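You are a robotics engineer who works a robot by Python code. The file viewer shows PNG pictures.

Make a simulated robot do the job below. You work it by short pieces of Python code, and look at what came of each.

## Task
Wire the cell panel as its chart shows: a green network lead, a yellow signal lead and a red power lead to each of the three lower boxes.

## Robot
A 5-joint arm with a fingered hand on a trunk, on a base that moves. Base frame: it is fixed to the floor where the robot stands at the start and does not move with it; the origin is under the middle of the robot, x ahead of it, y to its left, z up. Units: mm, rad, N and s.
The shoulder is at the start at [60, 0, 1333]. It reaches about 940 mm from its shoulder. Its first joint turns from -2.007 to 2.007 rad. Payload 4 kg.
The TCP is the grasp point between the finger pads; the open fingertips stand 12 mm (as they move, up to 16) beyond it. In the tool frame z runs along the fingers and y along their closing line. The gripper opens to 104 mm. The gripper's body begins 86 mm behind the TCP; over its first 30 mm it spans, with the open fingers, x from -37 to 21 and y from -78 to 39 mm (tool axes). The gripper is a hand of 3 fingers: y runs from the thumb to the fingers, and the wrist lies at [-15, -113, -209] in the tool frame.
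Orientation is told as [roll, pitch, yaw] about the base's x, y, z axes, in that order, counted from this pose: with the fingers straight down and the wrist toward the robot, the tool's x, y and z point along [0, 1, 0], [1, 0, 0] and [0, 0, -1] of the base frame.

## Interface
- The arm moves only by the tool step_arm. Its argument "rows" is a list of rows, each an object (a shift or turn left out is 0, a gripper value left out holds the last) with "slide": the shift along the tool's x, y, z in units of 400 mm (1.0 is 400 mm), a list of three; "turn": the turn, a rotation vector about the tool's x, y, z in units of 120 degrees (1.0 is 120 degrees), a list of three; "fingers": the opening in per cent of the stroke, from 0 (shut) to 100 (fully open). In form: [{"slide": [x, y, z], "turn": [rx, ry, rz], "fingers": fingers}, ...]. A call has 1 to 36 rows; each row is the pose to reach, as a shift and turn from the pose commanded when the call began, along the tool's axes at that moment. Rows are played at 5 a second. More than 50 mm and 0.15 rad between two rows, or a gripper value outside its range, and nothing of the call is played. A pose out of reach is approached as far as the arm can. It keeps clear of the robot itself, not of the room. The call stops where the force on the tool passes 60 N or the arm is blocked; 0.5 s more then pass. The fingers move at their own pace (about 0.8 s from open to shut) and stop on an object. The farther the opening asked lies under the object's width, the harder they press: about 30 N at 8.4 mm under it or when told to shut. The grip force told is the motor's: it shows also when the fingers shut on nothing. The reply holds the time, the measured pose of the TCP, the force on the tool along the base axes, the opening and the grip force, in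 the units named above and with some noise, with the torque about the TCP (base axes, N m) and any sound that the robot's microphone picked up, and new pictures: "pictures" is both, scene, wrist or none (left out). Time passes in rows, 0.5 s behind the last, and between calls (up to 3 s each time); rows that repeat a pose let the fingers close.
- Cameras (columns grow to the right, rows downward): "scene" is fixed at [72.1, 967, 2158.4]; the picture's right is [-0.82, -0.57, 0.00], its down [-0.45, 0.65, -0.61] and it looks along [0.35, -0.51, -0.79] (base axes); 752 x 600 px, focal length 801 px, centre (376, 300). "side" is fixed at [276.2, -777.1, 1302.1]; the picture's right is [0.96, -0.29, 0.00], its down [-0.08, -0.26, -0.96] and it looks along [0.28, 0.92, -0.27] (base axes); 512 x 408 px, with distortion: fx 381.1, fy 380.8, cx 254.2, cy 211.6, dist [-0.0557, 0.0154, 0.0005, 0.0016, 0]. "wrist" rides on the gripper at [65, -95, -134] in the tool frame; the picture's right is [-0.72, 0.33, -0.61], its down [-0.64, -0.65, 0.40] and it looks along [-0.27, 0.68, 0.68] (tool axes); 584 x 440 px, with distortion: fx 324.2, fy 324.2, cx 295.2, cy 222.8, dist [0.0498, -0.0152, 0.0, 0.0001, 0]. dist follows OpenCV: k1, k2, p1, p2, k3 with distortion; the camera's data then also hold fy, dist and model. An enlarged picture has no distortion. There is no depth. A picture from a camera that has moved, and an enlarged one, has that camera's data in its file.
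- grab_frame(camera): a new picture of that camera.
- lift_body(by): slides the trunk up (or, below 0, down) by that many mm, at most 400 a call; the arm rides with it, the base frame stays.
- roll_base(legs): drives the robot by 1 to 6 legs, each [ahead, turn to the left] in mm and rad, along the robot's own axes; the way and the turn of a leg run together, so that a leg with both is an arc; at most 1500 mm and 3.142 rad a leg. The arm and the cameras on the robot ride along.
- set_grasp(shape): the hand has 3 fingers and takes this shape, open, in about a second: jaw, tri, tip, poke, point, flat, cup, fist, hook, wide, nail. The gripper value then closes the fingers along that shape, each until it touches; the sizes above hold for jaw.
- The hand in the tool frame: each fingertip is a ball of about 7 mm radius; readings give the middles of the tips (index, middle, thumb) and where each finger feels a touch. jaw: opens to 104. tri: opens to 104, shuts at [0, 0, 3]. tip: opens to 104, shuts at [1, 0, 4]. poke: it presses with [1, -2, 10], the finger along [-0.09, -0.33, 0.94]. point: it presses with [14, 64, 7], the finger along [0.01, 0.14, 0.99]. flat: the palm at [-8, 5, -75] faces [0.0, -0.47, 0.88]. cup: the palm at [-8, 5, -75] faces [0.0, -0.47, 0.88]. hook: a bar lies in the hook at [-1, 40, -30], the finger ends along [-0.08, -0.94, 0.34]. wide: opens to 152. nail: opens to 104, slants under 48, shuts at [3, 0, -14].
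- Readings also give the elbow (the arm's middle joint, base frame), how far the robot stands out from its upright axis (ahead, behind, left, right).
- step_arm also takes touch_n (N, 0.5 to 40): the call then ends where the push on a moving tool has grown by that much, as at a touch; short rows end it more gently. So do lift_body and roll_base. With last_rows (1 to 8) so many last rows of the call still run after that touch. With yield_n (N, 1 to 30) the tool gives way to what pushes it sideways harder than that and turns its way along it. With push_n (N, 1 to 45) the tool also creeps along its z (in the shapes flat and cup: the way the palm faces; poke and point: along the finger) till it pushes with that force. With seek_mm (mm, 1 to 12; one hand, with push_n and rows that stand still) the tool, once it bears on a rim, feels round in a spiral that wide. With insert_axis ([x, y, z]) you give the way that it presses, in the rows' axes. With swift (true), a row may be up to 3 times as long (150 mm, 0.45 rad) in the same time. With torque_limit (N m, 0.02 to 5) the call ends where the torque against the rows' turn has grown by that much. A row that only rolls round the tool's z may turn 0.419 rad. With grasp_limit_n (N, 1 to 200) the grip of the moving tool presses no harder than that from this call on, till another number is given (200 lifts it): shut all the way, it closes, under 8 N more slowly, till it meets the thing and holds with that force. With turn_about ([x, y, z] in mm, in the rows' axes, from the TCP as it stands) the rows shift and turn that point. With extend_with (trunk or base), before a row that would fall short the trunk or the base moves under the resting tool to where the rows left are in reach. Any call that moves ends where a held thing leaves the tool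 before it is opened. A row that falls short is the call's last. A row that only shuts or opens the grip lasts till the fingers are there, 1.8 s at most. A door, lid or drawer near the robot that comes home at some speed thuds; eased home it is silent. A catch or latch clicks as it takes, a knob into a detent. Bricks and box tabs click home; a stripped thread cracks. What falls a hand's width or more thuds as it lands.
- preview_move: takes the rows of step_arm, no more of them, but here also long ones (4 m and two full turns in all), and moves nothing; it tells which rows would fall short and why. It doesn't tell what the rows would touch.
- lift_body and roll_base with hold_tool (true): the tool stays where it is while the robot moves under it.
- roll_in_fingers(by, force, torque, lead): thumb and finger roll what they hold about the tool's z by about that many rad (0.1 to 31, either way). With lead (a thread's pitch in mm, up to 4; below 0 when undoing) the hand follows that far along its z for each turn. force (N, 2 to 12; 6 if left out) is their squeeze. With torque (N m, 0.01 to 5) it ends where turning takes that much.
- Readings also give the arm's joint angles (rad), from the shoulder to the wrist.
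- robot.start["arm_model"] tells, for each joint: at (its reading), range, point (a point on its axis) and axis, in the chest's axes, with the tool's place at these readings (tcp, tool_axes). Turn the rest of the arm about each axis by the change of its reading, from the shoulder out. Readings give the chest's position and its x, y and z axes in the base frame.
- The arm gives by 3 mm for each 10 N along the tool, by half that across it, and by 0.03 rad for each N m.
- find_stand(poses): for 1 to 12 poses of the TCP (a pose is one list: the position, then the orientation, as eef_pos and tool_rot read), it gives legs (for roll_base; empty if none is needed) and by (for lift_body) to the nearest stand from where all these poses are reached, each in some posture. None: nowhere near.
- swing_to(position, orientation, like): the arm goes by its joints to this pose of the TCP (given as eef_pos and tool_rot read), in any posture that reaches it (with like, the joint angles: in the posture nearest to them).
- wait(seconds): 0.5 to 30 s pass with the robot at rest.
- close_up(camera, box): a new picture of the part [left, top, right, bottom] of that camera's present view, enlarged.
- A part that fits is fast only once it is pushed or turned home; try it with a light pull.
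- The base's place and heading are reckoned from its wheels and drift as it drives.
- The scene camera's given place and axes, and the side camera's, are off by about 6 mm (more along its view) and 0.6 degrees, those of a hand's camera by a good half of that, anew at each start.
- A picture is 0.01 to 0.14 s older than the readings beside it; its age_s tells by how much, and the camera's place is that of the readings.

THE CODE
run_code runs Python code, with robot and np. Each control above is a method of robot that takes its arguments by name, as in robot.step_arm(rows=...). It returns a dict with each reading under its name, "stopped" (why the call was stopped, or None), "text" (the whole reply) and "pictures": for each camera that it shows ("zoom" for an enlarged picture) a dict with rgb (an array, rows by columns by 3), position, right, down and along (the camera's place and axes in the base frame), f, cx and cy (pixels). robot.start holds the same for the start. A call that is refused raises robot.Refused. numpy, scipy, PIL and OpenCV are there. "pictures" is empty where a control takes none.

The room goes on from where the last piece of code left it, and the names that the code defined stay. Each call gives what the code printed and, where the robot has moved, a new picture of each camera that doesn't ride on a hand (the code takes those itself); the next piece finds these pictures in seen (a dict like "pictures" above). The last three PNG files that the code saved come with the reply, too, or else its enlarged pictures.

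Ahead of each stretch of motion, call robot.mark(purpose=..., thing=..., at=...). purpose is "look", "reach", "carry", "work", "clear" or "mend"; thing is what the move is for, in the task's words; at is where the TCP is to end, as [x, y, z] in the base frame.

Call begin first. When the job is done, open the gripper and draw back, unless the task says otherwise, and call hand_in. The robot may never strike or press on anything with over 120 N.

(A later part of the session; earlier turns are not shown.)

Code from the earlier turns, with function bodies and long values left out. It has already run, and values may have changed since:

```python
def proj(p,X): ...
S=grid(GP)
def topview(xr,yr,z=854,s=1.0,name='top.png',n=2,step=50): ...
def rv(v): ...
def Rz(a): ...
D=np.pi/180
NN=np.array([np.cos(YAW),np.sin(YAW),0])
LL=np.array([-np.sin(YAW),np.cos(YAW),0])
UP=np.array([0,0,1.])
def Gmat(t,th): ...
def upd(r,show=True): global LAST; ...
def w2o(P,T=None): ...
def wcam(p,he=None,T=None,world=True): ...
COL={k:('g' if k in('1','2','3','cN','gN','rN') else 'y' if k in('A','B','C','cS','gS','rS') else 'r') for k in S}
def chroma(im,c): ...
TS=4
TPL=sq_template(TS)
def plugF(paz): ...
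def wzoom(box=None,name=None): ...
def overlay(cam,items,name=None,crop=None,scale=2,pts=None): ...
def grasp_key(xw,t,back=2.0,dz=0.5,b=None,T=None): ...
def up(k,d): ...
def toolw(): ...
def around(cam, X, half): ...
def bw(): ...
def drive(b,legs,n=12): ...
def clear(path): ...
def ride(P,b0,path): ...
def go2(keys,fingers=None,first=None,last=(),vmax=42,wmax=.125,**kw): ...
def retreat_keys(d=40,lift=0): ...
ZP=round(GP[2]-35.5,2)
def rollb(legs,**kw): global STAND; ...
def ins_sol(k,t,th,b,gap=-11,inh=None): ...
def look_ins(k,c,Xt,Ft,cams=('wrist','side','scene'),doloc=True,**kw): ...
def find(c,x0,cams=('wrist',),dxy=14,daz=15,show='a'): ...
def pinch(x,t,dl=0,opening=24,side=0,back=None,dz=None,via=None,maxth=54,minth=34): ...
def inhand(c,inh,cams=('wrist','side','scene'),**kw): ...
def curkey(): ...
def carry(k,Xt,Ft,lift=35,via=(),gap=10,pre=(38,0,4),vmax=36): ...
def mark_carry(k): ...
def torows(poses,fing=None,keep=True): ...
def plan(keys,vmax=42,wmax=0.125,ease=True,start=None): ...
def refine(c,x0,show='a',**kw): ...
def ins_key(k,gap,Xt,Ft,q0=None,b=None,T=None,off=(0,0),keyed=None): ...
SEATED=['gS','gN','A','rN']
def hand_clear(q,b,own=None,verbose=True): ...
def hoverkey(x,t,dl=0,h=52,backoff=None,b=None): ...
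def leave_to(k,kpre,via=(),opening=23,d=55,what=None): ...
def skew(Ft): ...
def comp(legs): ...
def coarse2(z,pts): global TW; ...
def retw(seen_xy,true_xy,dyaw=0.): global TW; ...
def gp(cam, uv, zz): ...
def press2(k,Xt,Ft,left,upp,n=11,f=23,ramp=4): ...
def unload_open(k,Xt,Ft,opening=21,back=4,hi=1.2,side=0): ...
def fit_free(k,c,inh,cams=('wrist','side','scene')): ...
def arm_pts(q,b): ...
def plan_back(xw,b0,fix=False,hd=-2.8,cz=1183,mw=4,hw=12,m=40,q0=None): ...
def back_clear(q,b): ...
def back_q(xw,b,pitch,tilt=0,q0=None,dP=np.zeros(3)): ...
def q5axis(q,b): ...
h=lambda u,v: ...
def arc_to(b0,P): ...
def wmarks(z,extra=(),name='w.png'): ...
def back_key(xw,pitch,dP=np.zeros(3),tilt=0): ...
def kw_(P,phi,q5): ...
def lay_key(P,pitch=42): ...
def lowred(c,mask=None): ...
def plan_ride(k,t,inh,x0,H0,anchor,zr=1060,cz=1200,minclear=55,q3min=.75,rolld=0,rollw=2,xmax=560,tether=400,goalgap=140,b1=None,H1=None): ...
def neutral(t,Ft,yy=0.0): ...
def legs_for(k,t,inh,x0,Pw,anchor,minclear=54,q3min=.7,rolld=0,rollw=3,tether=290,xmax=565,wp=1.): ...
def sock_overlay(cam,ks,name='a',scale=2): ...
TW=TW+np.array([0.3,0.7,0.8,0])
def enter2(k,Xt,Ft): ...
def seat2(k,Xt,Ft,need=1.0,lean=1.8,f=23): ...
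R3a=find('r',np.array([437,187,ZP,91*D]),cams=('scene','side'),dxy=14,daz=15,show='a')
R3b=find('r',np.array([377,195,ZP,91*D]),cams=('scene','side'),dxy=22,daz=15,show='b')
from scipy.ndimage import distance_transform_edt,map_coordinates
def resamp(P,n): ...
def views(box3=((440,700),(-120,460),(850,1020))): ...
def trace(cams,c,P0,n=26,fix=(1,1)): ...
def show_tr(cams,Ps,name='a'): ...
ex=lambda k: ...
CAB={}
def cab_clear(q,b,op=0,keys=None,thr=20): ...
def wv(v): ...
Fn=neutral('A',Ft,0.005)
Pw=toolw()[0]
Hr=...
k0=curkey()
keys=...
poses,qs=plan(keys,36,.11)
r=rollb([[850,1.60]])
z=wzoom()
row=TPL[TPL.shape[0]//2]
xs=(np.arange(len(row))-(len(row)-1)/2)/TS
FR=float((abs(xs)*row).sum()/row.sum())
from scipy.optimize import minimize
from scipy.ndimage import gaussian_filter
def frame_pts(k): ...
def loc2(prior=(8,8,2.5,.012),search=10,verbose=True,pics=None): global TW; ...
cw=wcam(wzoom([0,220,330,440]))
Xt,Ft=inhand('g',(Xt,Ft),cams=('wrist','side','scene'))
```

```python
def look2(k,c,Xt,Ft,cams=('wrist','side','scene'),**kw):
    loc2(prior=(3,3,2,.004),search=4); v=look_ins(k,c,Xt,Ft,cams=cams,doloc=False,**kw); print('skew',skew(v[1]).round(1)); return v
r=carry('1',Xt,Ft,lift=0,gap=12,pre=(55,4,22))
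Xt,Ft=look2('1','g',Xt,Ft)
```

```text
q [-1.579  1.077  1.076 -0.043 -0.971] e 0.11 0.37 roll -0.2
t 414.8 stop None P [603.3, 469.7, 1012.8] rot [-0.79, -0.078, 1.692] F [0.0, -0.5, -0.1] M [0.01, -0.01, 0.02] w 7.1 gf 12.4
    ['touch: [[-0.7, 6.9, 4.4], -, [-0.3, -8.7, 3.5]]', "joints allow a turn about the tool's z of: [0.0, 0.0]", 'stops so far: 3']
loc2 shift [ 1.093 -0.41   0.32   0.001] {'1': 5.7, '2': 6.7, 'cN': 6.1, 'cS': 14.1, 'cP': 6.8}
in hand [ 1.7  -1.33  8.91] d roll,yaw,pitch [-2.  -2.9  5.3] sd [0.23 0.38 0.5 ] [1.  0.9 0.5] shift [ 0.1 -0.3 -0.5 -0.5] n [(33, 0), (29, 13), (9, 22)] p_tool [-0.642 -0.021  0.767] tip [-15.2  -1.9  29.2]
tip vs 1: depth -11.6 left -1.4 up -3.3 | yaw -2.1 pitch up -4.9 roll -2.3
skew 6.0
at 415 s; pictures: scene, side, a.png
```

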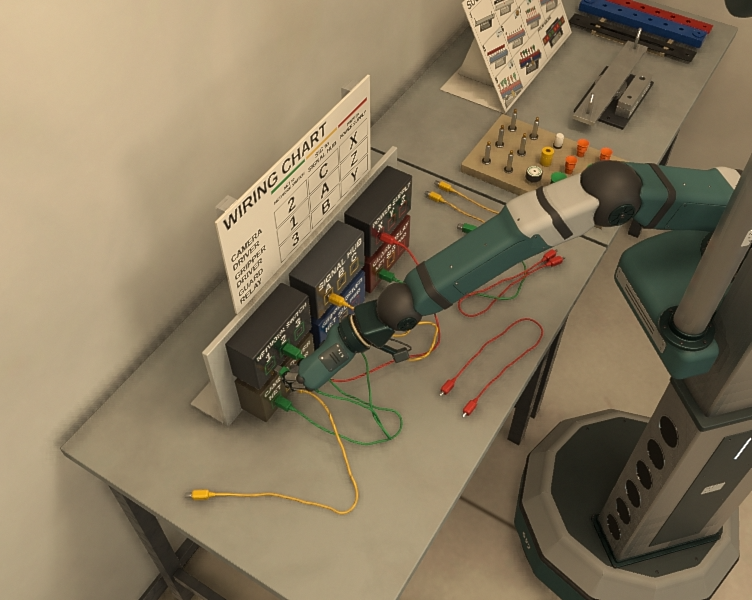

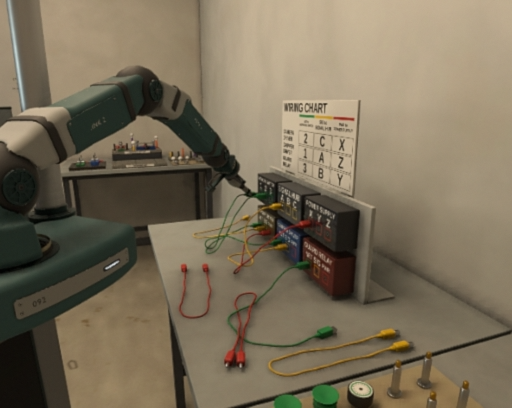

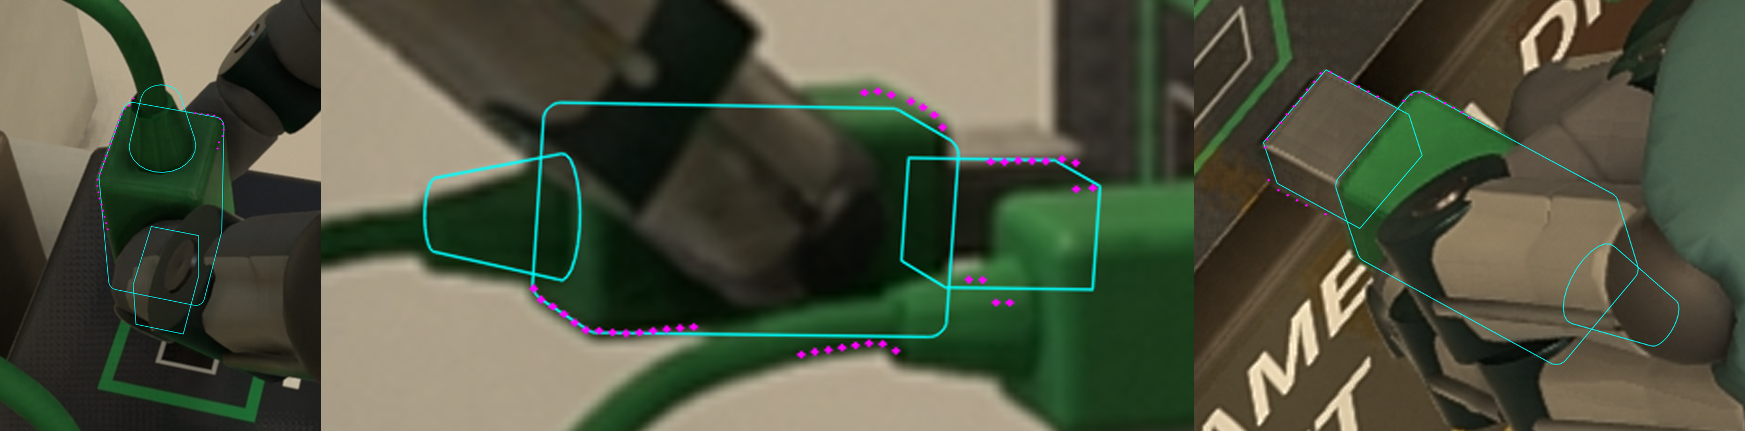

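```python
Xp=np.array([1.12,-1.21,8.1]); pp=np.array([-0.705,0.03,0.708]); pp/=np.linalg.norm(pp)
Fp=neutral('A',Gmat('A',45.1*D).T,0.03)@rv([-4.5*D,0,0]); print(Fp[:,0])
Xt,Ft=look_ins('1','g',Xp,Fp,cams=('wrist','scene'),doloc=False,sig=(1.5,.7,1.5,3,3,3)); print(skew(Ft))
Pw,Rw=toolw(); cs=around('side',Pw+Rw@Xt,36); overlay(cs,[('g',Pw+Rw@Xt,Rw@Ft)],'b',crop=120,scale=3)
```

```text
[-0.706  0.03   0.708]
in hand [ 1.31 -1.47  7.87] d roll,yaw,pitch [-1. -0.  1.] sd [0.25 0.38 0.55] [1.2 1.  0.9] shift [-0.3  0.3] n [(35, 0), (8, 22)] p_tool [-0.693  0.028  0.721] tip [-17.   -0.7  26.9]
tip vs 1: depth -12.0 left -0.5 up -0.4 | yaw 0.4 pitch up -0.8 roll -1.0
1.127981116321678
at 415 s; pictures: a.png, b.png
```

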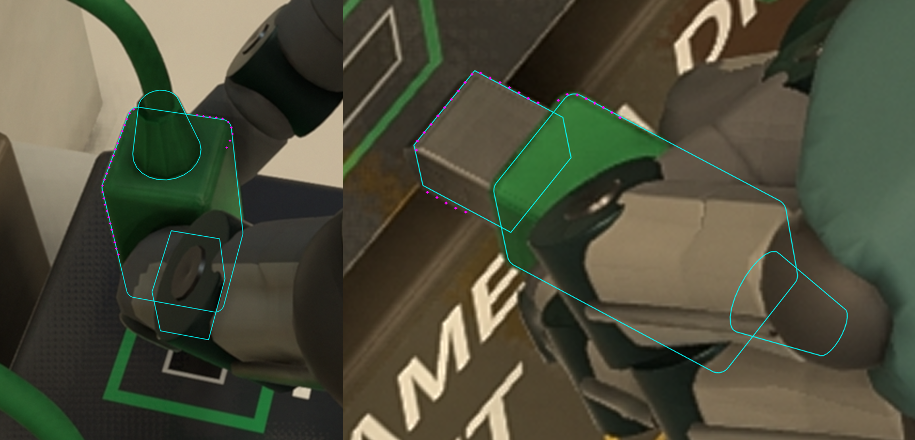

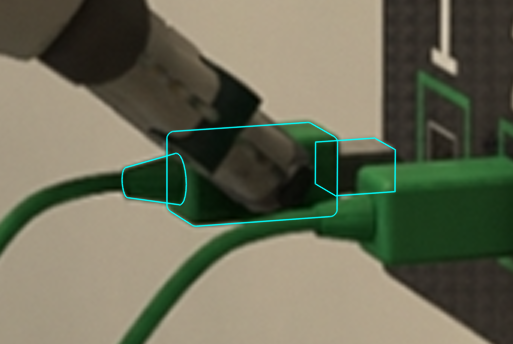

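```python
res=seat2('1',Xt,Ft); print(res,SEATED)
```

```text
tip vs 1: depth -12.0 left -0.5 up -0.4 | yaw 0.4 pitch up -0.8 roll -1.0
tip vs 1: depth -1.3 left -0.7 up -0.1 | yaw 0.4 pitch up 0.6 roll -0.5
enter: stop True F [-1.5, -0.3, -0.2] gf 12.2 []
tip vs 1: depth 2.8 left 0.8 up 1.6 | yaw 0.1 pitch up 0.7 roll -0.7
lateral -2.8 -1.2
press: stop None gf 29.8 w 7.2 ['heard: snap']
wrench at socket: F [-23.5   0.1   1.3] M [-0.055 -0.056  0.07 ]
tip vs 1: depth 13.8 left -1.3 up 2.0 | yaw -0.4 pitch up 0.7 roll -1.1
tug: pull 4.3 F [4.2, 1.2, 1.2] stop None ['mean force: [2.08, 3.37, 0.44]']
tip vs 1: depth 11.1 left -0.7 up -0.2 | yaw -0.0 pitch up 1.1 roll -0.5
4.328200081553989 ['gS', 'gN', 'A', 'rN', 'cP', 'X', 'cN', 'cS', '2', '1']
at 421 s; pictures: scene, side
```

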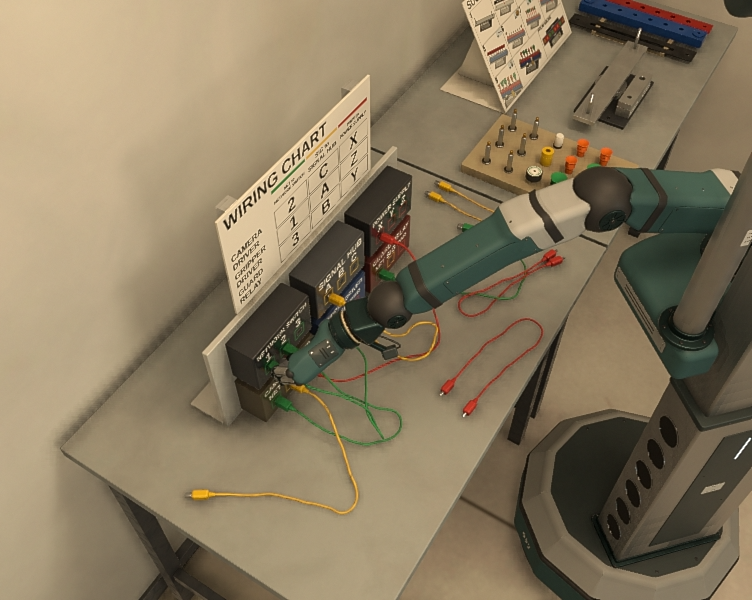

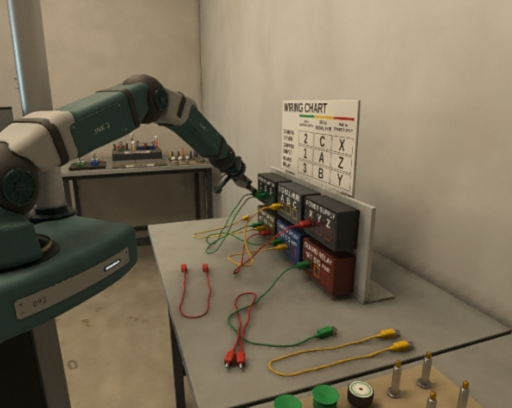

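```python
R3a=find('r',R3a,cams=('scene','side'),dxy=8,daz=8,show=None); print(R3a/[1,1,1,D])
for dl in(3,4.5,6,7.5):
    kg,th,e,qg=grasp_key(R3a+[0,0,0,dl*D],'B',dz=2); print('  ',dl,round(th/D,1),qg,round(e,2),cab_clear(qg,bw(),4))
kpre=hoverkey(R3a,'B',5.5)
via=[kw_([500,320,1095],2.2,-0.4),kw_([425,200,1020],2.2,0.7)]
poses,qs=plan(retreat_keys(55,8)+via+[kpre],44,.13); print(len(poses),[cab_clear(q,bw()) for q in qs])
```

```text
r [432.208 205.896 858.621] az 85.3 med 0.13 rms 0.28 [71, 77]
   score 0.8 moved [0.1 0. ]
[432.208 205.896 858.621  85.327]
   3 50.0 [-1.471  1.028  2.187 -1.104  1.103] 0.0 {'Y2': (18, 8, [494, 164, 894])}
   4.5 46.7 [-1.472  0.997  2.187 -1.033  1.055] 0.0 {'Y2': (16, 13, [495, 159, 894])}
   6 43.7 [-1.472  0.972  2.184 -0.969  1.009] 0.0 {'Y2': (14, 13, [495, 159, 894])}
   7.5 41.0 [-1.473  0.951  2.179 -0.912  0.965] 0.0 {'Y2': (12, 13, [494, 164, 894])}
theta 44.7 q [-1.472  0.98   2.185 -0.99   1.024] 0.0
21 [{}, {}, {}, {}, {}, {}, {}, {}, {}, {}, {}, {}, {}, {}, {}, {}, {}, {}, {}, {}, {}]
at 421 s; pictures: 1426_zoom.png, 1427_zoom.png
```

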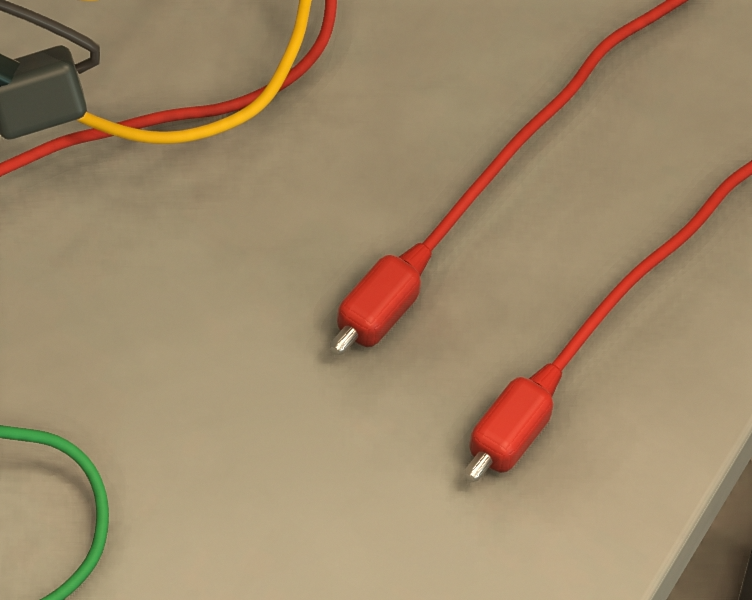

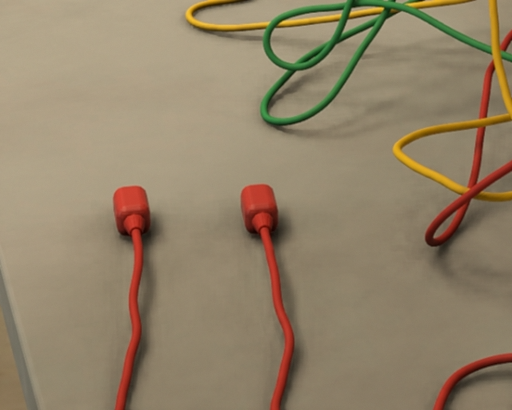

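```python
kpre=hoverkey(R3a,'B',4.5)
r=leave_to('1',kpre,via=via,opening=22)
robot.mark(purpose='reach',thing='red power lead for the gripper driver, first plug',at=[float(v) for v in w2o(R3a[:3])])
ra=find('r',R3a,cams=('wrist',),dxy=8,daz=5,show=None); ra=refine('r',ra); print(ra/[1,1,1,D])
```

```text
theta 46.7 q [-1.472  0.997  2.187 -1.033  1.055] 0.0
None [-0.1, -0.8, 0.6] []
r [432.055 206.062 858.619] az 85.6 med 0.04 rms 0.08 [59]
   score 0.66 moved [-0.2  0.2]
wrist fit: d [ 0. -0.] az 85.6 sd [0.06 0.13] n 58
[432.056 206.049 858.619  85.634]
at 427 s; pictures: scene, side, a.png
```

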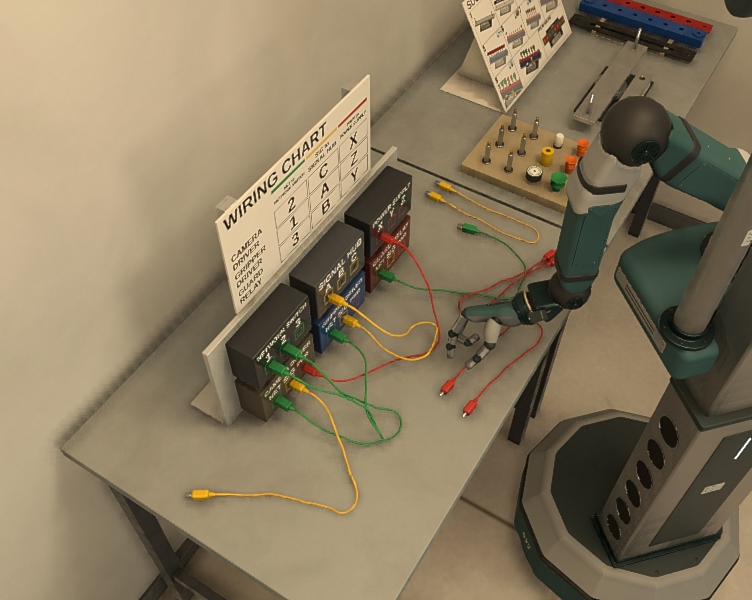

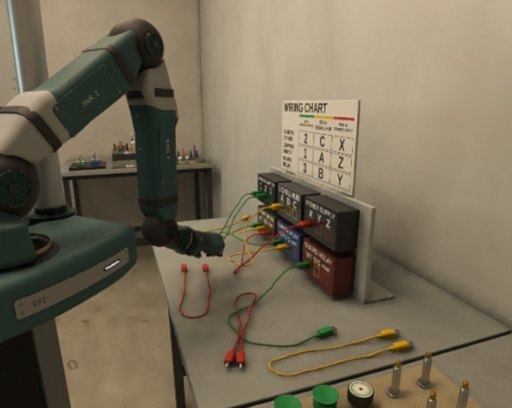

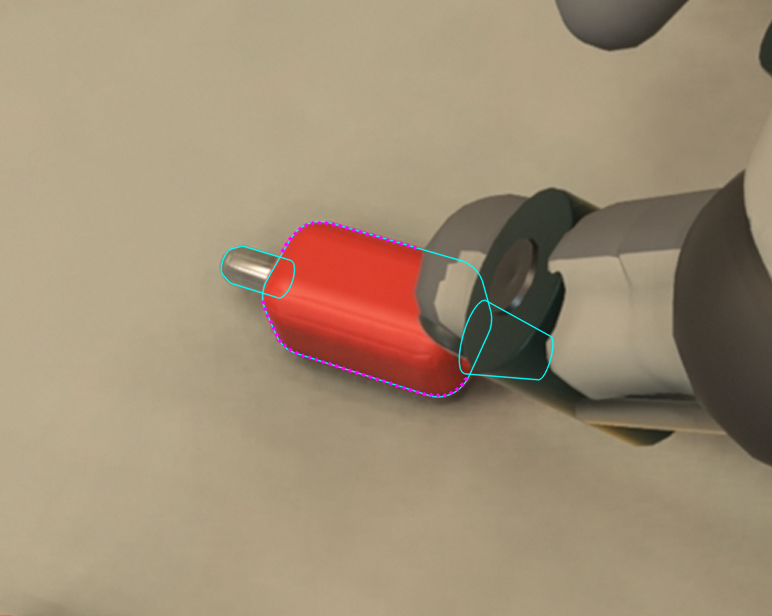

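```python
inh=pinch(ra,'B',dl=4.3,opening=24,side=0,back=3.5,dz=1.3)
Xt,Ft=inhand('r',inh,cams=('wrist','scene'))
cams=views(((450,690),(20,460),(850,1020)))
CAB['R1']=trace(cams,'r',CAB['R1']); CAB['Y2']=trace(cams,'y',CAB['Y2'])
CAB['G2']=trace(cams,'g',[ex('gN'),(590,255,893),(545,290,900),(495,330,905),(450,350,915),(470,370,925),(520,395,950),(580,420,995),ex('1')])
show_tr(cams,list(CAB.values()),'b')
```

```text
theta 46.0
down: F [0.4, 0.4, -0.1] touch [None, None, [-6.9, -21.8, 12.5]] err [-0.2  0.2  0.4] None
shut: F [0.4, -0.5, 2.9] gf 30.2 w 8.0 touch [[0.8, 6.6, 3.8], None, [-0.9, -8.3, 2.8]] [[2.1, 9.5, 3.7], [-8.1, -3.3, -52.8], [-1.6, -12.1, 2.3]]
in hand [ 0.87 -1.13  6.8 ] d roll,yaw,pitch [-6.2  8.2  0.3] sd [0.25 0.39 0.56] [1.9 0.7 1.1] shift [-0.  -0.1] n [(46, 21), (33, 18)] p_tool [ 0.679 -0.104  0.727] tip [18.8 -3.9 26. ]
at 430 s; pictures: scene, side, a.png, b.png
```

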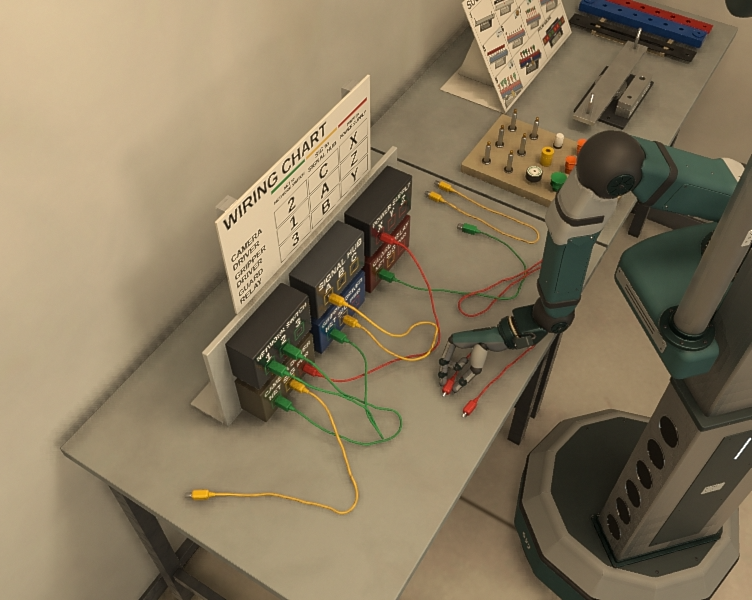

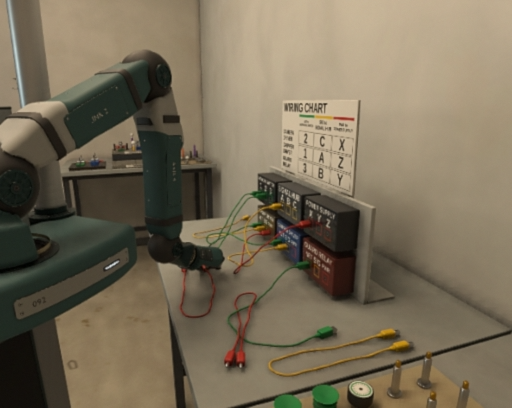

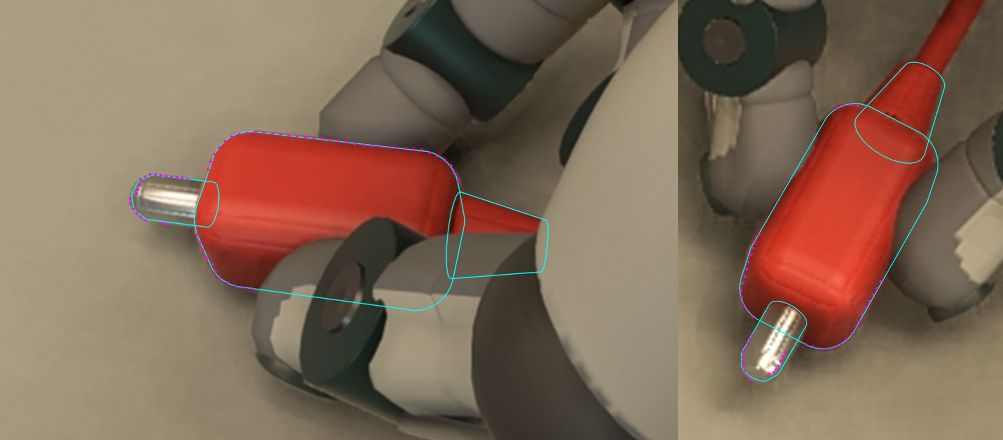

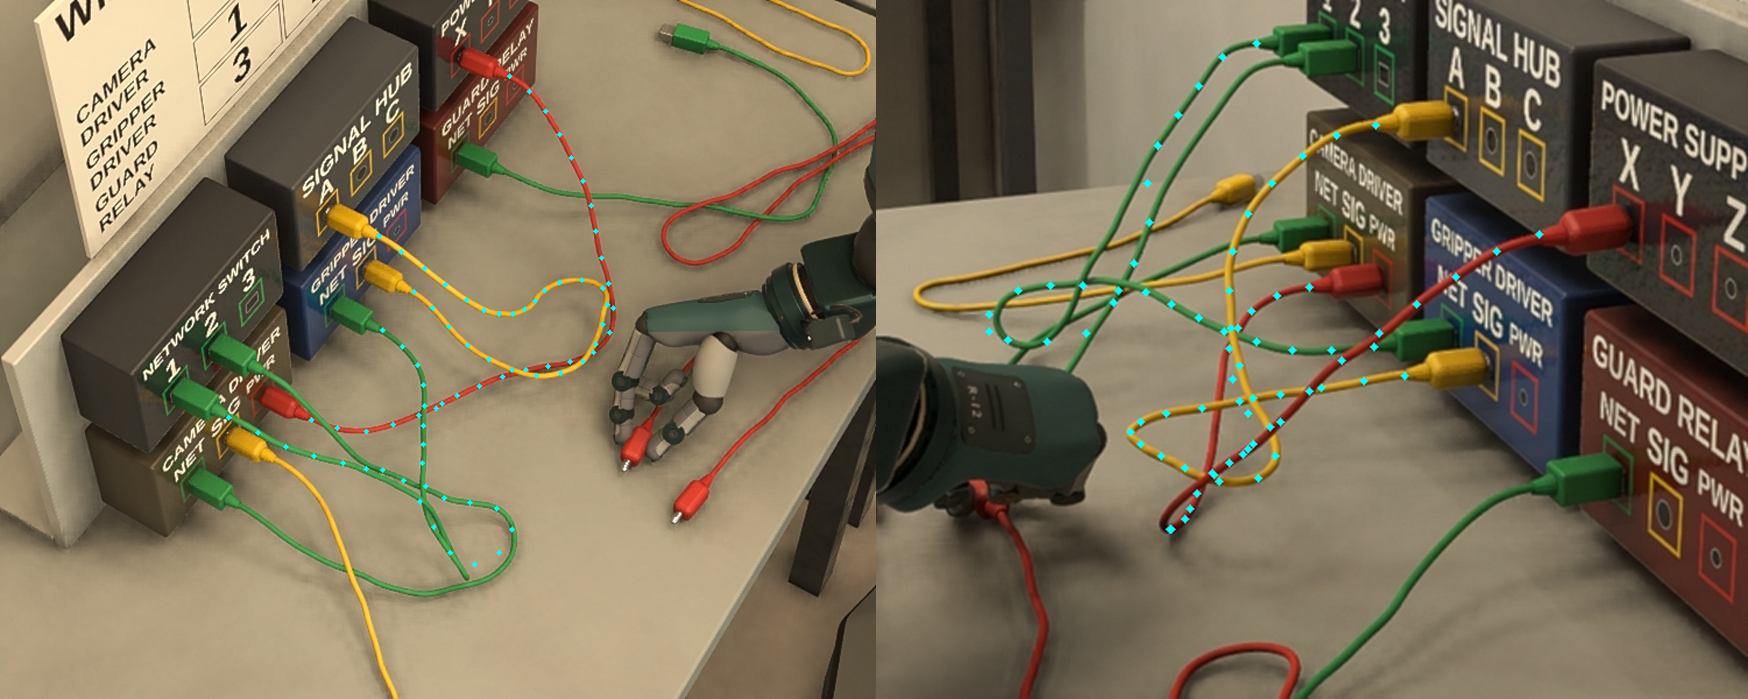

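```python
Fn=neutral('B',Ft,0.0); Pw=toolw()[0]; print(Fn[:,0])
for al in(-36,-32,-28,-24,-20):
    sh=S['gP'][:2]-790*plugF(al*D)[:2]; hd=-2.1; b=np.r_[sh-60*plugF(hd)[:2],hd,1198]
    ki,qi,e2,ro=ins_sol('gP','B',None,b,inh=(Xt,Fn)); k2,q2,_,_=ins_sol('gP','B',None,b,gap=25,inh=(Xt,Fn))
    print(al,b[:2].round(),clear(b[None]).round(),round(ro/D),qi,hand_clear(qi,b),cab_clear(qi,b,thr=35),cab_clear(q2,b,thr=35))
legs,Hr=plan_ride('gP','B',(Xt,Fn),[430,200,-780,-1.45],Pw,None,xmax=470,cz=1198,q3min=.85,minclear=56,zr=1000,rolld=21,rollw=.5,H1=np.array([500,165,1000]))
legs2,Hr2=plan_ride('gP','B',(Xt,Fn),[430,200,-400,-1.,-380,-.4],Pw,None,xmax=470,cz=1198,q3min=.85,minclear=56,zr=1000,rolld=21,rollw=.5,H1=np.array([500,165,1000]))
```

```text
[0.683 0.    0.731]
-36 [ 69. 678.] -15.0 9 [-1.404  1.193  1.231 -0.17   1.19 ] {'boxes': (10, 0), 'gS': (8, 1)} {'R1': (30, 15, [560, 83, 954]), 'Y2': (5, 17, [557, 229, 963])} {'R1': (13, 14, [545, 92, 933]), 'Y2': (-8, 4, [551, 220, 950])}
-32 [ 38. 633.] 15.0 15 [-1.475  1.191  1.202 -0.069  1.298] {'boxes': (10, 0), 'gS': (11, 1)} {'R1': (23, 15, [564, 81, 957]), 'Y2': (15, 17, [557, 229, 963])} {'R1': (8, 14, [542, 95, 929]), 'Y2': (2, 4, [551, 220, 950])}
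-28 [ 11. 585.] 45.0 20 [-1.547  1.19   1.18   0.007  1.4  ] {'boxes': (10, 0), 'gS': (13, 1)} {'R1': (18, 15, [564, 81, 957]), 'Y2': (24, 17, [555, 227, 959])} {'R1': (6, 14, [542, 95, 929]), 'Y2': (10, 4, [551, 220, 950])}
-24 [-13. 535.] 75.0 24 [-1.619  1.19   1.164  0.065  1.499] {'boxes': (10, 0), 'gS': (15, 1)} {'R1': (14, 15, [564, 81, 957]), 'Y2': (26, 1, [633, 204, 895])} {'R1': (5, 14, [542, 95, 929]), 'Y2': (17, 4, [550, 217, 946])}
-20 [-34. 484.] 108.0 28 [-1.692  1.19   1.153  0.11   1.594] {'boxes': (10, 0), 'gS': (16, 0)} {'R1': (11, 15, [560, 83, 954]), 'Y2': (28, 1, [633, 204, 895])} {'R1': (0, 15, [547, 90, 937]), 'Y2': (23, 13, [547, 131, 893])}
legs [-820.831   -1.561] roll 21.19 qi [-1.734  1.342  0.85   0.198  1.427] b2 [ -26.859  588.78    -2.267 1198.   ] clear 57.0 xmin -147.0 
hand [[377.0, 252.0], [377.0, 251.0], [377.0, 251.0], [377.0, 251.0], [377.0, 251.0]] {'boxes': (10, 0), 'gS': (13, 1)}
legs [-482.43    -0.923 -338.023   -0.619] roll 21.15 qi [-1.714  1.342  0.85   0.197  1.426] b2 [ -27.485  589.962   -2.248 1198.   ] clear 57.0 xmin -147.0 
hand [[398.0, 260.0], [399.0, 254.0], [400.0, 248.0], [399.0, 243.0], [397.0, 237.0], [395.0, 237.0], [394.0, 238.0], [392.0, 239.0], [391.0, 240.0]] {'boxes': (10, 0), 'gS': (13, 1)}
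at 430 s; pictures: none, as the robot has not moved
```

```python
b0=bw(); leg=arc_to(b0,[-14,570]); p=drive(b0,[leg],8); print(leg,p[-1],clear(p[1:]))
ki,qi,e2,ro=ins_sol('gP','B',None,p[-1],inh=(Xt,Fn)); print(qi,ro/D)
Hr=np.array([400,215,985.]); print(ride(Hr,b0,p)[:,:2].round().tolist())
mark_carry('gP'); k0=curkey()
r=go2([up(k0,[0,0,35]),np.r_[w2o(Hr),2.15,1.3]],vmax=36,grasp_limit_n=12)
assert not r['stopped']
r=rollb([leg]); print(toolw()[0])
loc2(prior=(20,20,2.5,.02),search=24); print(bw(),clear(bw()[None]))
z=wzoom(); wmarks(z)
```

```text
[np.float64(-802.3915966404334), np.float64(-1.5922511508794432)] [ -14.     570.      -2.298 1197.5  ] 70.67926947118872
[-1.777  1.272  0.994  0.131  1.443] 21.941760612566664
[[400.0, 215.0], [395.0, 208.0], [389.0, 202.0], [382.0, 197.0], [374.0, 194.0], [366.0, 193.0], [358.0, 193.0], [349.0, 194.0], [342.0, 198.0]]
t 431.4 stop None P [403.9, 236.7, 985.2] rot [0.953, 0.147, 0.032] F [-0.1, 0.3, -0.3] M [0.0, 0.0, -0.02] w 8.3 gf 12.1
    ['touch: [[0.8, 5.6, 4.0], -, [0.7, -9.4, 3.1]]', "joints allow a turn about the tool's z of: [0.0, 0.0]", 'stops so far: 3']
t 436.3 stop None P [351.1, 215.5, 983.3] rot [0.953, 0.147, -1.538] F [-0.9, -0.1, 0.2] M [0.04, -0.03, -0.01] w 8.3 gf 12.2
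    ['touch: [[1.9, 7.3, 4.2], -, [0.8, -8.6, 2.8]]', 'stops so far: 3', 'cut short: leg 1']
planned [ -14.041  570.014   -2.298 1197.5  ] got [ -15.414  560.168   -2.278 1198.5  ] err [-1.374 -9.846  0.02   1.   ]
[347.019 197.402 984.119]
loc2 shift [ -2.375 -11.656  -0.746  -0.022] {'X': 5.8, 'Y': 13.8, 'Z': 12.4, 'rN': 5.1, 'rS': 8.4, 'rP': 1.2, 'gS': 7.9, 'gP': 14.3}
[ -11.584  554.926   -2.3   1198.5  ] 69.98961055724169
at 437 s; pictures: scene, side, w.png
```

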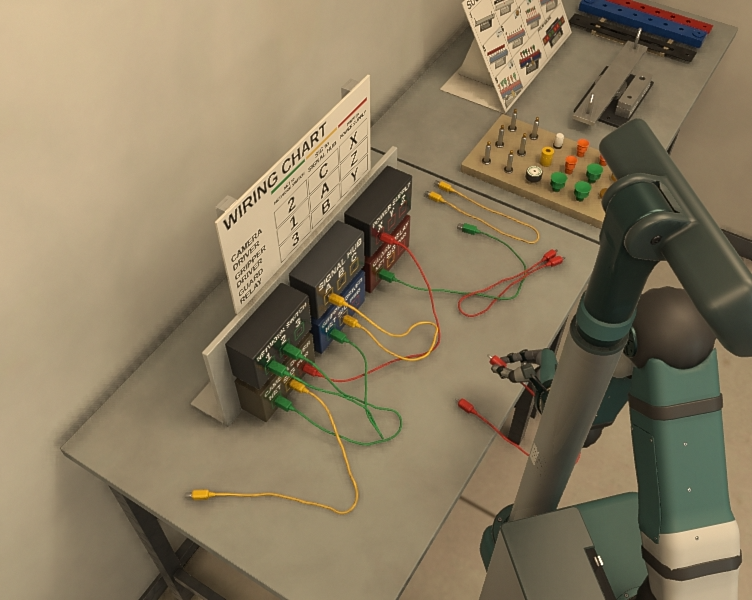

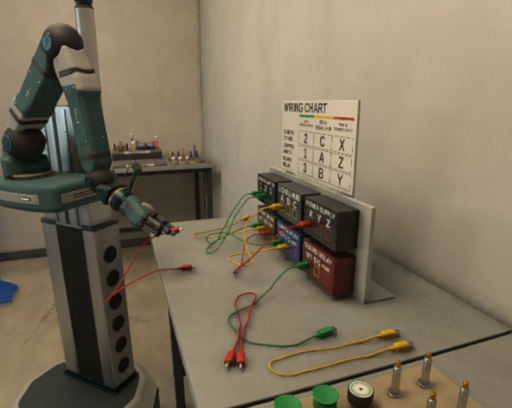

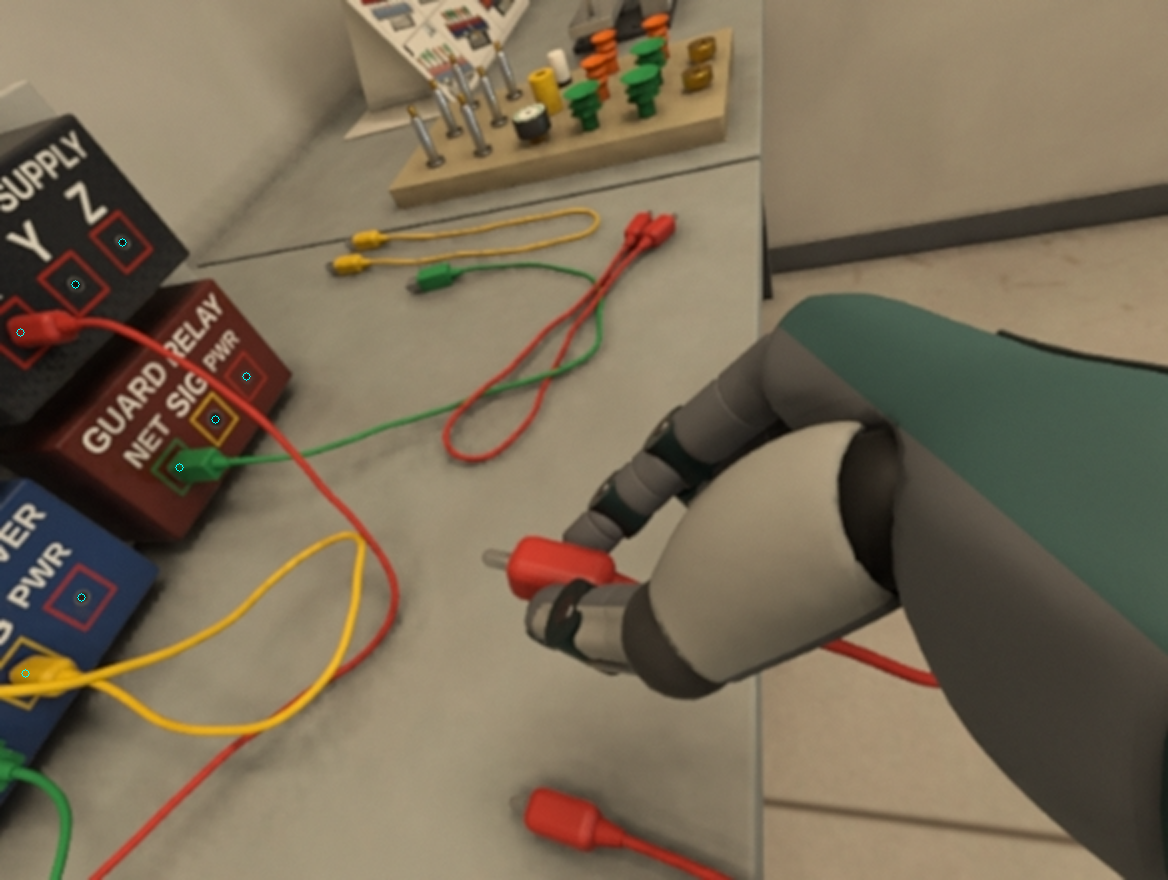

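```python
Xt,Ft=inhand('r',(Xt,Ft),cams=('wrist','side','scene'))
def ins_path(k,Xt,Ft,pts,gap=12):
    ki,qi,e,ro=ins_key(k,gap,Xt,Ft); print('q',qi,'roll',round(ro/D,1),'e',round(e,2))
    return [ins_key(k,g,Xt,Ft,q0=qi,off=(l,u))[0] for g,l,u in pts]+[ki]
for pts in ([(150,0,85),(75,0,55),(35,0,18)],[(150,10,85),(70,6,65),(30,2,22)],[(150,14,75),(80,10,45),(35,4,10)]):
    keys=ins_path('gP',Xt,Ft,pts); poses,qs=plan(keys,36,.11)
    print([{k:v[:2] for k,v in cab_clear(q,bw()).items()} for q in qs],hand_clear(qs[-1],bw()))
```

```text
in hand [ 3.24 -1.69  6.83] d roll,yaw,pitch [ 5.8 -6.5 -2.2] sd [0.2  0.34 0.49] [2.4 0.3 0.5] shift [ 0.   0.1 -0.2 -0.4] n [(47, 25), (40, 30), (49, 30)] p_tool [0.714 0.007 0.7  ] tip [22.1 -1.5 25.3]
q [-1.776  1.189  1.16   0.079  1.41 ] roll 21.6 e 0.0
[{}, {}, {}, {}, {}, {}, {}, {'R1': (15, 10)}, {'R1': (6, 14)}, {'R1': (7, 14)}, {'R1': (7, 15)}] {'gS': (18, 0)}
q [-1.776  1.189  1.16   0.079  1.41 ] roll 21.6 e 0.0
[{}, {}, {}, {}, {}, {}, {}, {}, {}, {'R1': (8, 14)}, {'R1': (9, 14)}, {'R1': (7, 15)}] {'gS': (18, 0)}
q [-1.776  1.189  1.16   0.079  1.41 ] roll 21.6 e 0.0
[{}, {}, {}, {}, {}, {}, {}, {'R1': (18, 10)}, {'R1': (7, 14), 'Y2': (18, 10)}, {'R1': (7, 14), 'Y2': (18, 4)}, {'R1': (7, 15)}] {'gS': (18, 0)}
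at 437 s; pictures: a.png
```

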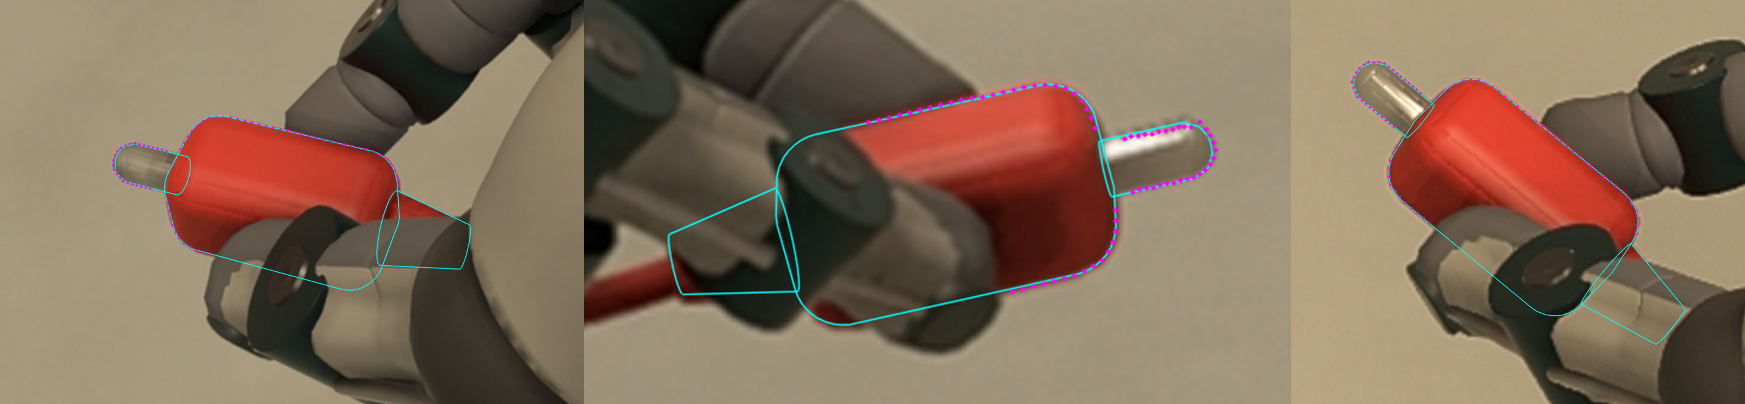

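```python
keys=ins_path('gP',Xt,Ft,[(150,10,85),(70,6,65),(30,2,22)],gap=10)
r=go2(keys,vmax=34,wmax=.11)
Xt,Ft=look2('gP','r',Xt,Ft)
```

```text
q [-1.778  1.194  1.149  0.086  1.412] roll 21.6 e 0.0
t 439.6 stop None P [644.5, 222.7, 896.1] rot [0.77, 0.377, -1.417] F [0.6, -0.3, -0.1] M [-0.02, 0.0, -0.02] w 8.3 gf 11.5
    ['touch: [[1.5, 6.5, 4.5], -, [1.2, -8.9, 3.5]]', "joints allow a turn about the tool's z of: [0.349, 0.0]", 'stops so far: 3']
loc2 shift [0.164 3.014 0.091 0.004] {'C': 33.6, 'gP': 13.3, 'rN': 5.5, 'rS': 7.0, 'rP': 3.0, 'gN': 2.5, 'gS': 18.6}
in hand [ 3.12 -1.58  6.91] d roll,yaw,pitch [0.2 0.4 0.3] sd [0.2  0.34 0.49] [2.4 0.4 0.5] shift [-0.3 -0.2 -0.5  0. ] n [(45, 25), (29, 20), (27, 26)] p_tool [ 0.71  -0.     0.704] tip [21.9 -1.6 25.5]
tip vs gP: depth -9.2 left 2.2 up -0.1 | yaw -0.2 pitch up -0.6 roll 21.6
skew 0.9
at 440 s; pictures: scene, side, a.png
```

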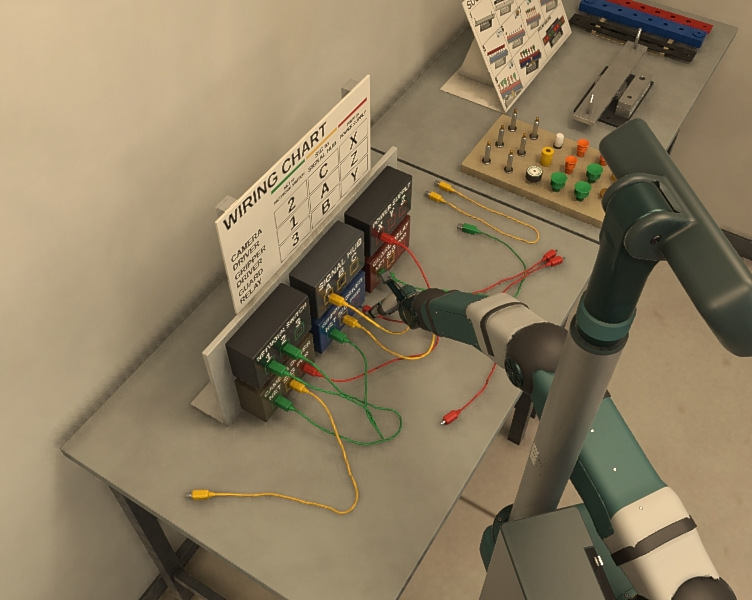

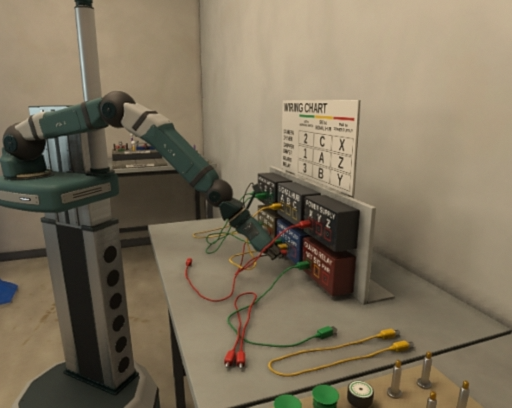

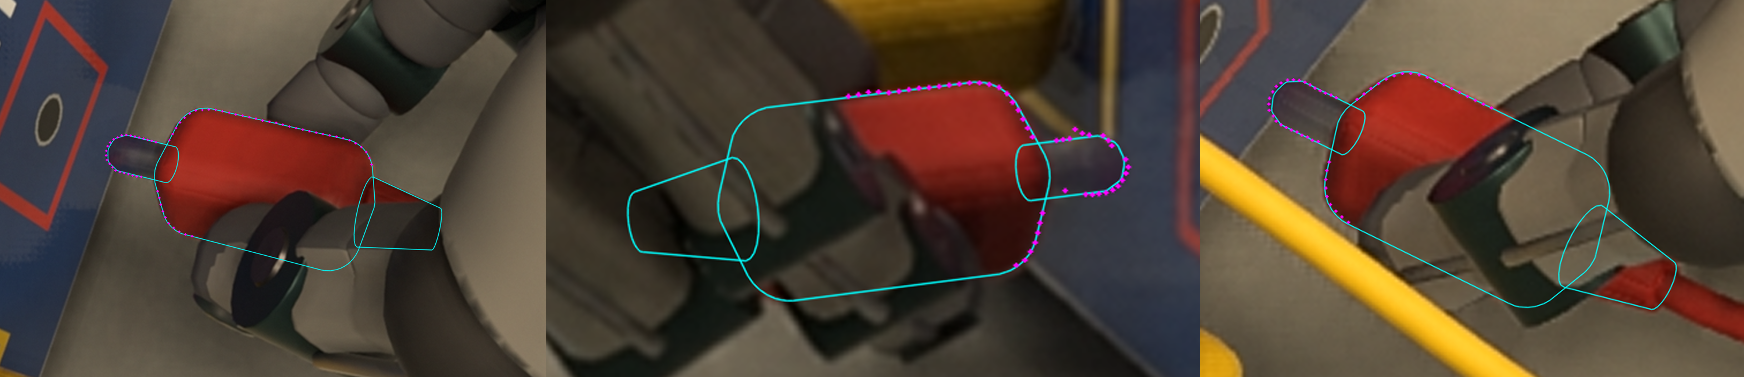

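```python
res=seat2('gP',Xt,Ft); print(res,SEATED)
```

```text
tip vs gP: depth -9.2 left 2.2 up -0.1 | yaw -0.2 pitch up -0.6 roll 21.6
tip vs gP: depth -2.0 left -0.1 up -1.2 | yaw -0.9 pitch up -0.4 roll 22.4
enter: stop True F [0.4, 0.4, -0.6] gf 11.5 []
tip vs gP: depth 4.6 left 0.8 up 1.6 | yaw -0.9 pitch up -0.3 roll 22.5
lateral 1.0 -0.6
press: stop None gf 30.0 w 6.5 ['heard: snap']
wrench at socket: F [-21.7   0.2   2.2] M [ 0.053  0.072 -0.179]
tip vs gP: depth 14.3 left -0.8 up 2.3 | yaw -0.6 pitch up -0.7 roll 23.1
tug: pull 6.5 F [6.5, 0.4, -0.1] stop None ['mean force: [4.33, 0.43, -0.98]']
tip vs gP: depth 12.2 left -1.0 up 1.3 | yaw -0.7 pitch up -0.2 roll 22.5
6.4802265913705055 ['gS', 'gN', 'A', 'rN', 'cP', 'X', 'cN', 'cS', '2', '1', 'gP']
at 446 s; pictures: scene, side
```

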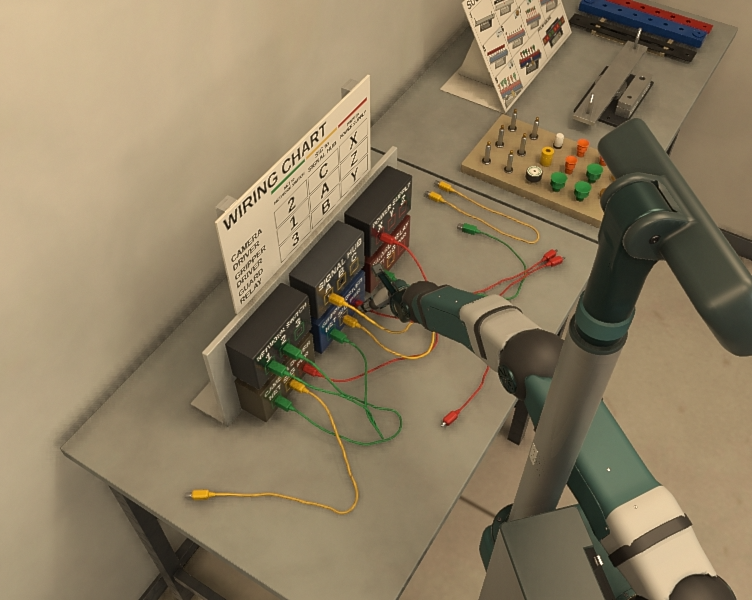

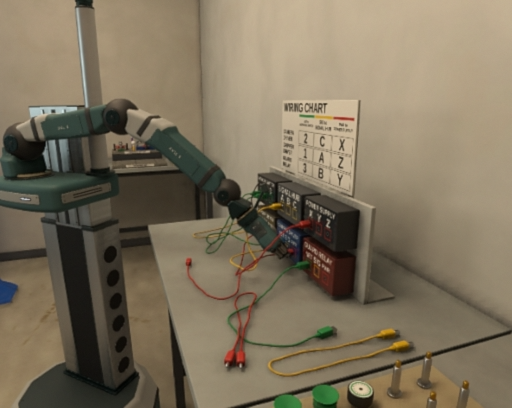

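```python
Y3a=find('y',np.array([730,-223,ZP,0.]),cams=('scene','side'),dxy=10,daz=10,show=None); Y3b=find('y',np.array([730,-265,ZP,0.]),cams=('scene','side'),dxy=10,daz=10,show=None)
G3b=find('g',np.array([608,-180,ZP,10*D]),cams=('scene','side'),dxy=12,daz=10,show=None)
CAB['G3']=resamp([ex('rN'),(610,60,885),(575,35,862),(530,-10,854),(470,-45,854),(438,-75,853)],12)
for k in('rS','rP'):
  for t in 'AB':
    for al in(-35,-25,-15,0,15,30,42):
        sh=S[k][:2]-700*plugF(al*D)[:2]; hd=al*D-1.3; b=np.r_[sh-60*plugF(hd)[:2],hd,1198]
        if t=='A' and al<-30 or t=='B' and al>35: continue
        if k=='rP': SEATED.append('rS')
        ki,qi,e2,ro=ins_sol(k,t,46*D,b); print(k,t,al,round(ro/D),round(e2,1),{a:v for a,v in hand_clear(qi,b).items() if a!='boxes' or v[0]<8},{a:v[:2] for a,v in cab_clear(qi,b).items()})
        if k=='rP': SEATED.pop()
topview((330,780),(-300,100),s=2.6)
```

```text
y [ 725.949 -218.472  858.512] az -0.2 med 0.08 rms 0.18 [65, 60]
   score 0.8 moved [-4.1  4.5]
y [ 725.695 -260.518  858.403] az -0.5 med 0.1 rms 0.26 [65, 54]
   score 0.8 moved [-4.3  4.5]
g [ 608.767 -175.712  858.444] az 12.9 med 0.06 rms 0.18 [66, 63]
   score 0.87 moved [0.8 4.3]
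rS A -25 -67 0.0 {'table': (15, 7), 'rN': (-9, 11), 'X': (8, 4)} {'R1': (-11, 16), 'G3': (-3, 11)}
rS A -15 -58 0.0 {'table': (20, 6), 'rN': (-9, 11), 'X': (7, 4)} {'R1': (-22, 16), 'G3': (-3, 11)}
rS A 0 -47 0.0 {'table': (24, 6), 'rN': (-9, 10), 'X': (7, 16)} {'R1': (-30, 16), 'G3': (-5, 7)}
rS A 15 -37 0.0 {'rN': (-10, 7), 'X': (4, 16)} {'R1': (-16, 16), 'G3': (-8, 7)}
rS A 30 -24 0.0 {'rN': (-3, 7), 'X': (11, 16)} {'R1': (-9, 15), 'G3': (-1, 7)}
rS A 42 -9 0.0 {'rN': (1, 6), 'X': (14, 15)} {'R1': (2, 15), 'G3': (9, 7)}
rS B -35 10 0.0 {'rN': (8, 1), 'X': (14, 4)} {'R1': (-7, 4), 'G3': (19, 1)}
rS B -25 23 0.0 {'rN': (13, 1), 'X': (9, 4)} {'R1': (-2, 4)}
rS B -15 33 0.0 {'rN': (16, 0), 'X': (14, 4)} {'R1': (9, 4)}
rS B 0 44 0.0 {'table': (20, 10), 'rN': (18, 0)} {}
rS B 15 56 0.0 {'table': (13, 10), 'rN': (20, 0)} {}
rS B 30 69 0.0 {'table': (6, 10), 'rN': (23, 0)} {}
rP A -25 -67 0.0 {'table': (15, 7), 'rN': (-8, 14), 'X': (9, 17), 'rS': (-9, 11)} {'R1': (-14, 17), 'G3': (-9, 14)}
rP A -15 -58 0.0 {'table': (20, 6), 'rN': (-4, 14), 'X': (12, 17), 'rS': (-9, 11)} {'R1': (0, 16), 'G3': (1, 14)}
rP A 0 -47 0.0 {'table': (24, 6), 'rN': (10, 14), 'X': (20, 16), 'rS': (-9, 10)} {'R1': (11, 16), 'G3': (13, 13)}
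rP A 15 -37 0.0 {'rN': (18, 10), 'rS': (-10, 7)} {'R1': (19, 15)}
rP A 30 -24 0.0 {'rN': (23, 10), 'rS': (-3, 7)} {}
rP A 42 -9 0.0 {'rS': (1, 6)} {}
rP B -35 10 0.0 {'rS': (8, 1)} {}
rP B -25 23 0.0 {'rS': (13, 1)} {}
rP B -15 33 0.0 {'rS': (16, 0)} {}
rP B 0 44 0.0 {'table': (20, 10), 'rS': (18, 0)} {}
rP B 15 56 0.0 {'table': (13, 10), 'rS': (20, 0)} {}
rP B 30 69 0.0 {'table': (6, 10), 'rS': (23, 0)} {}
at 446 s; pictures: top.png
```

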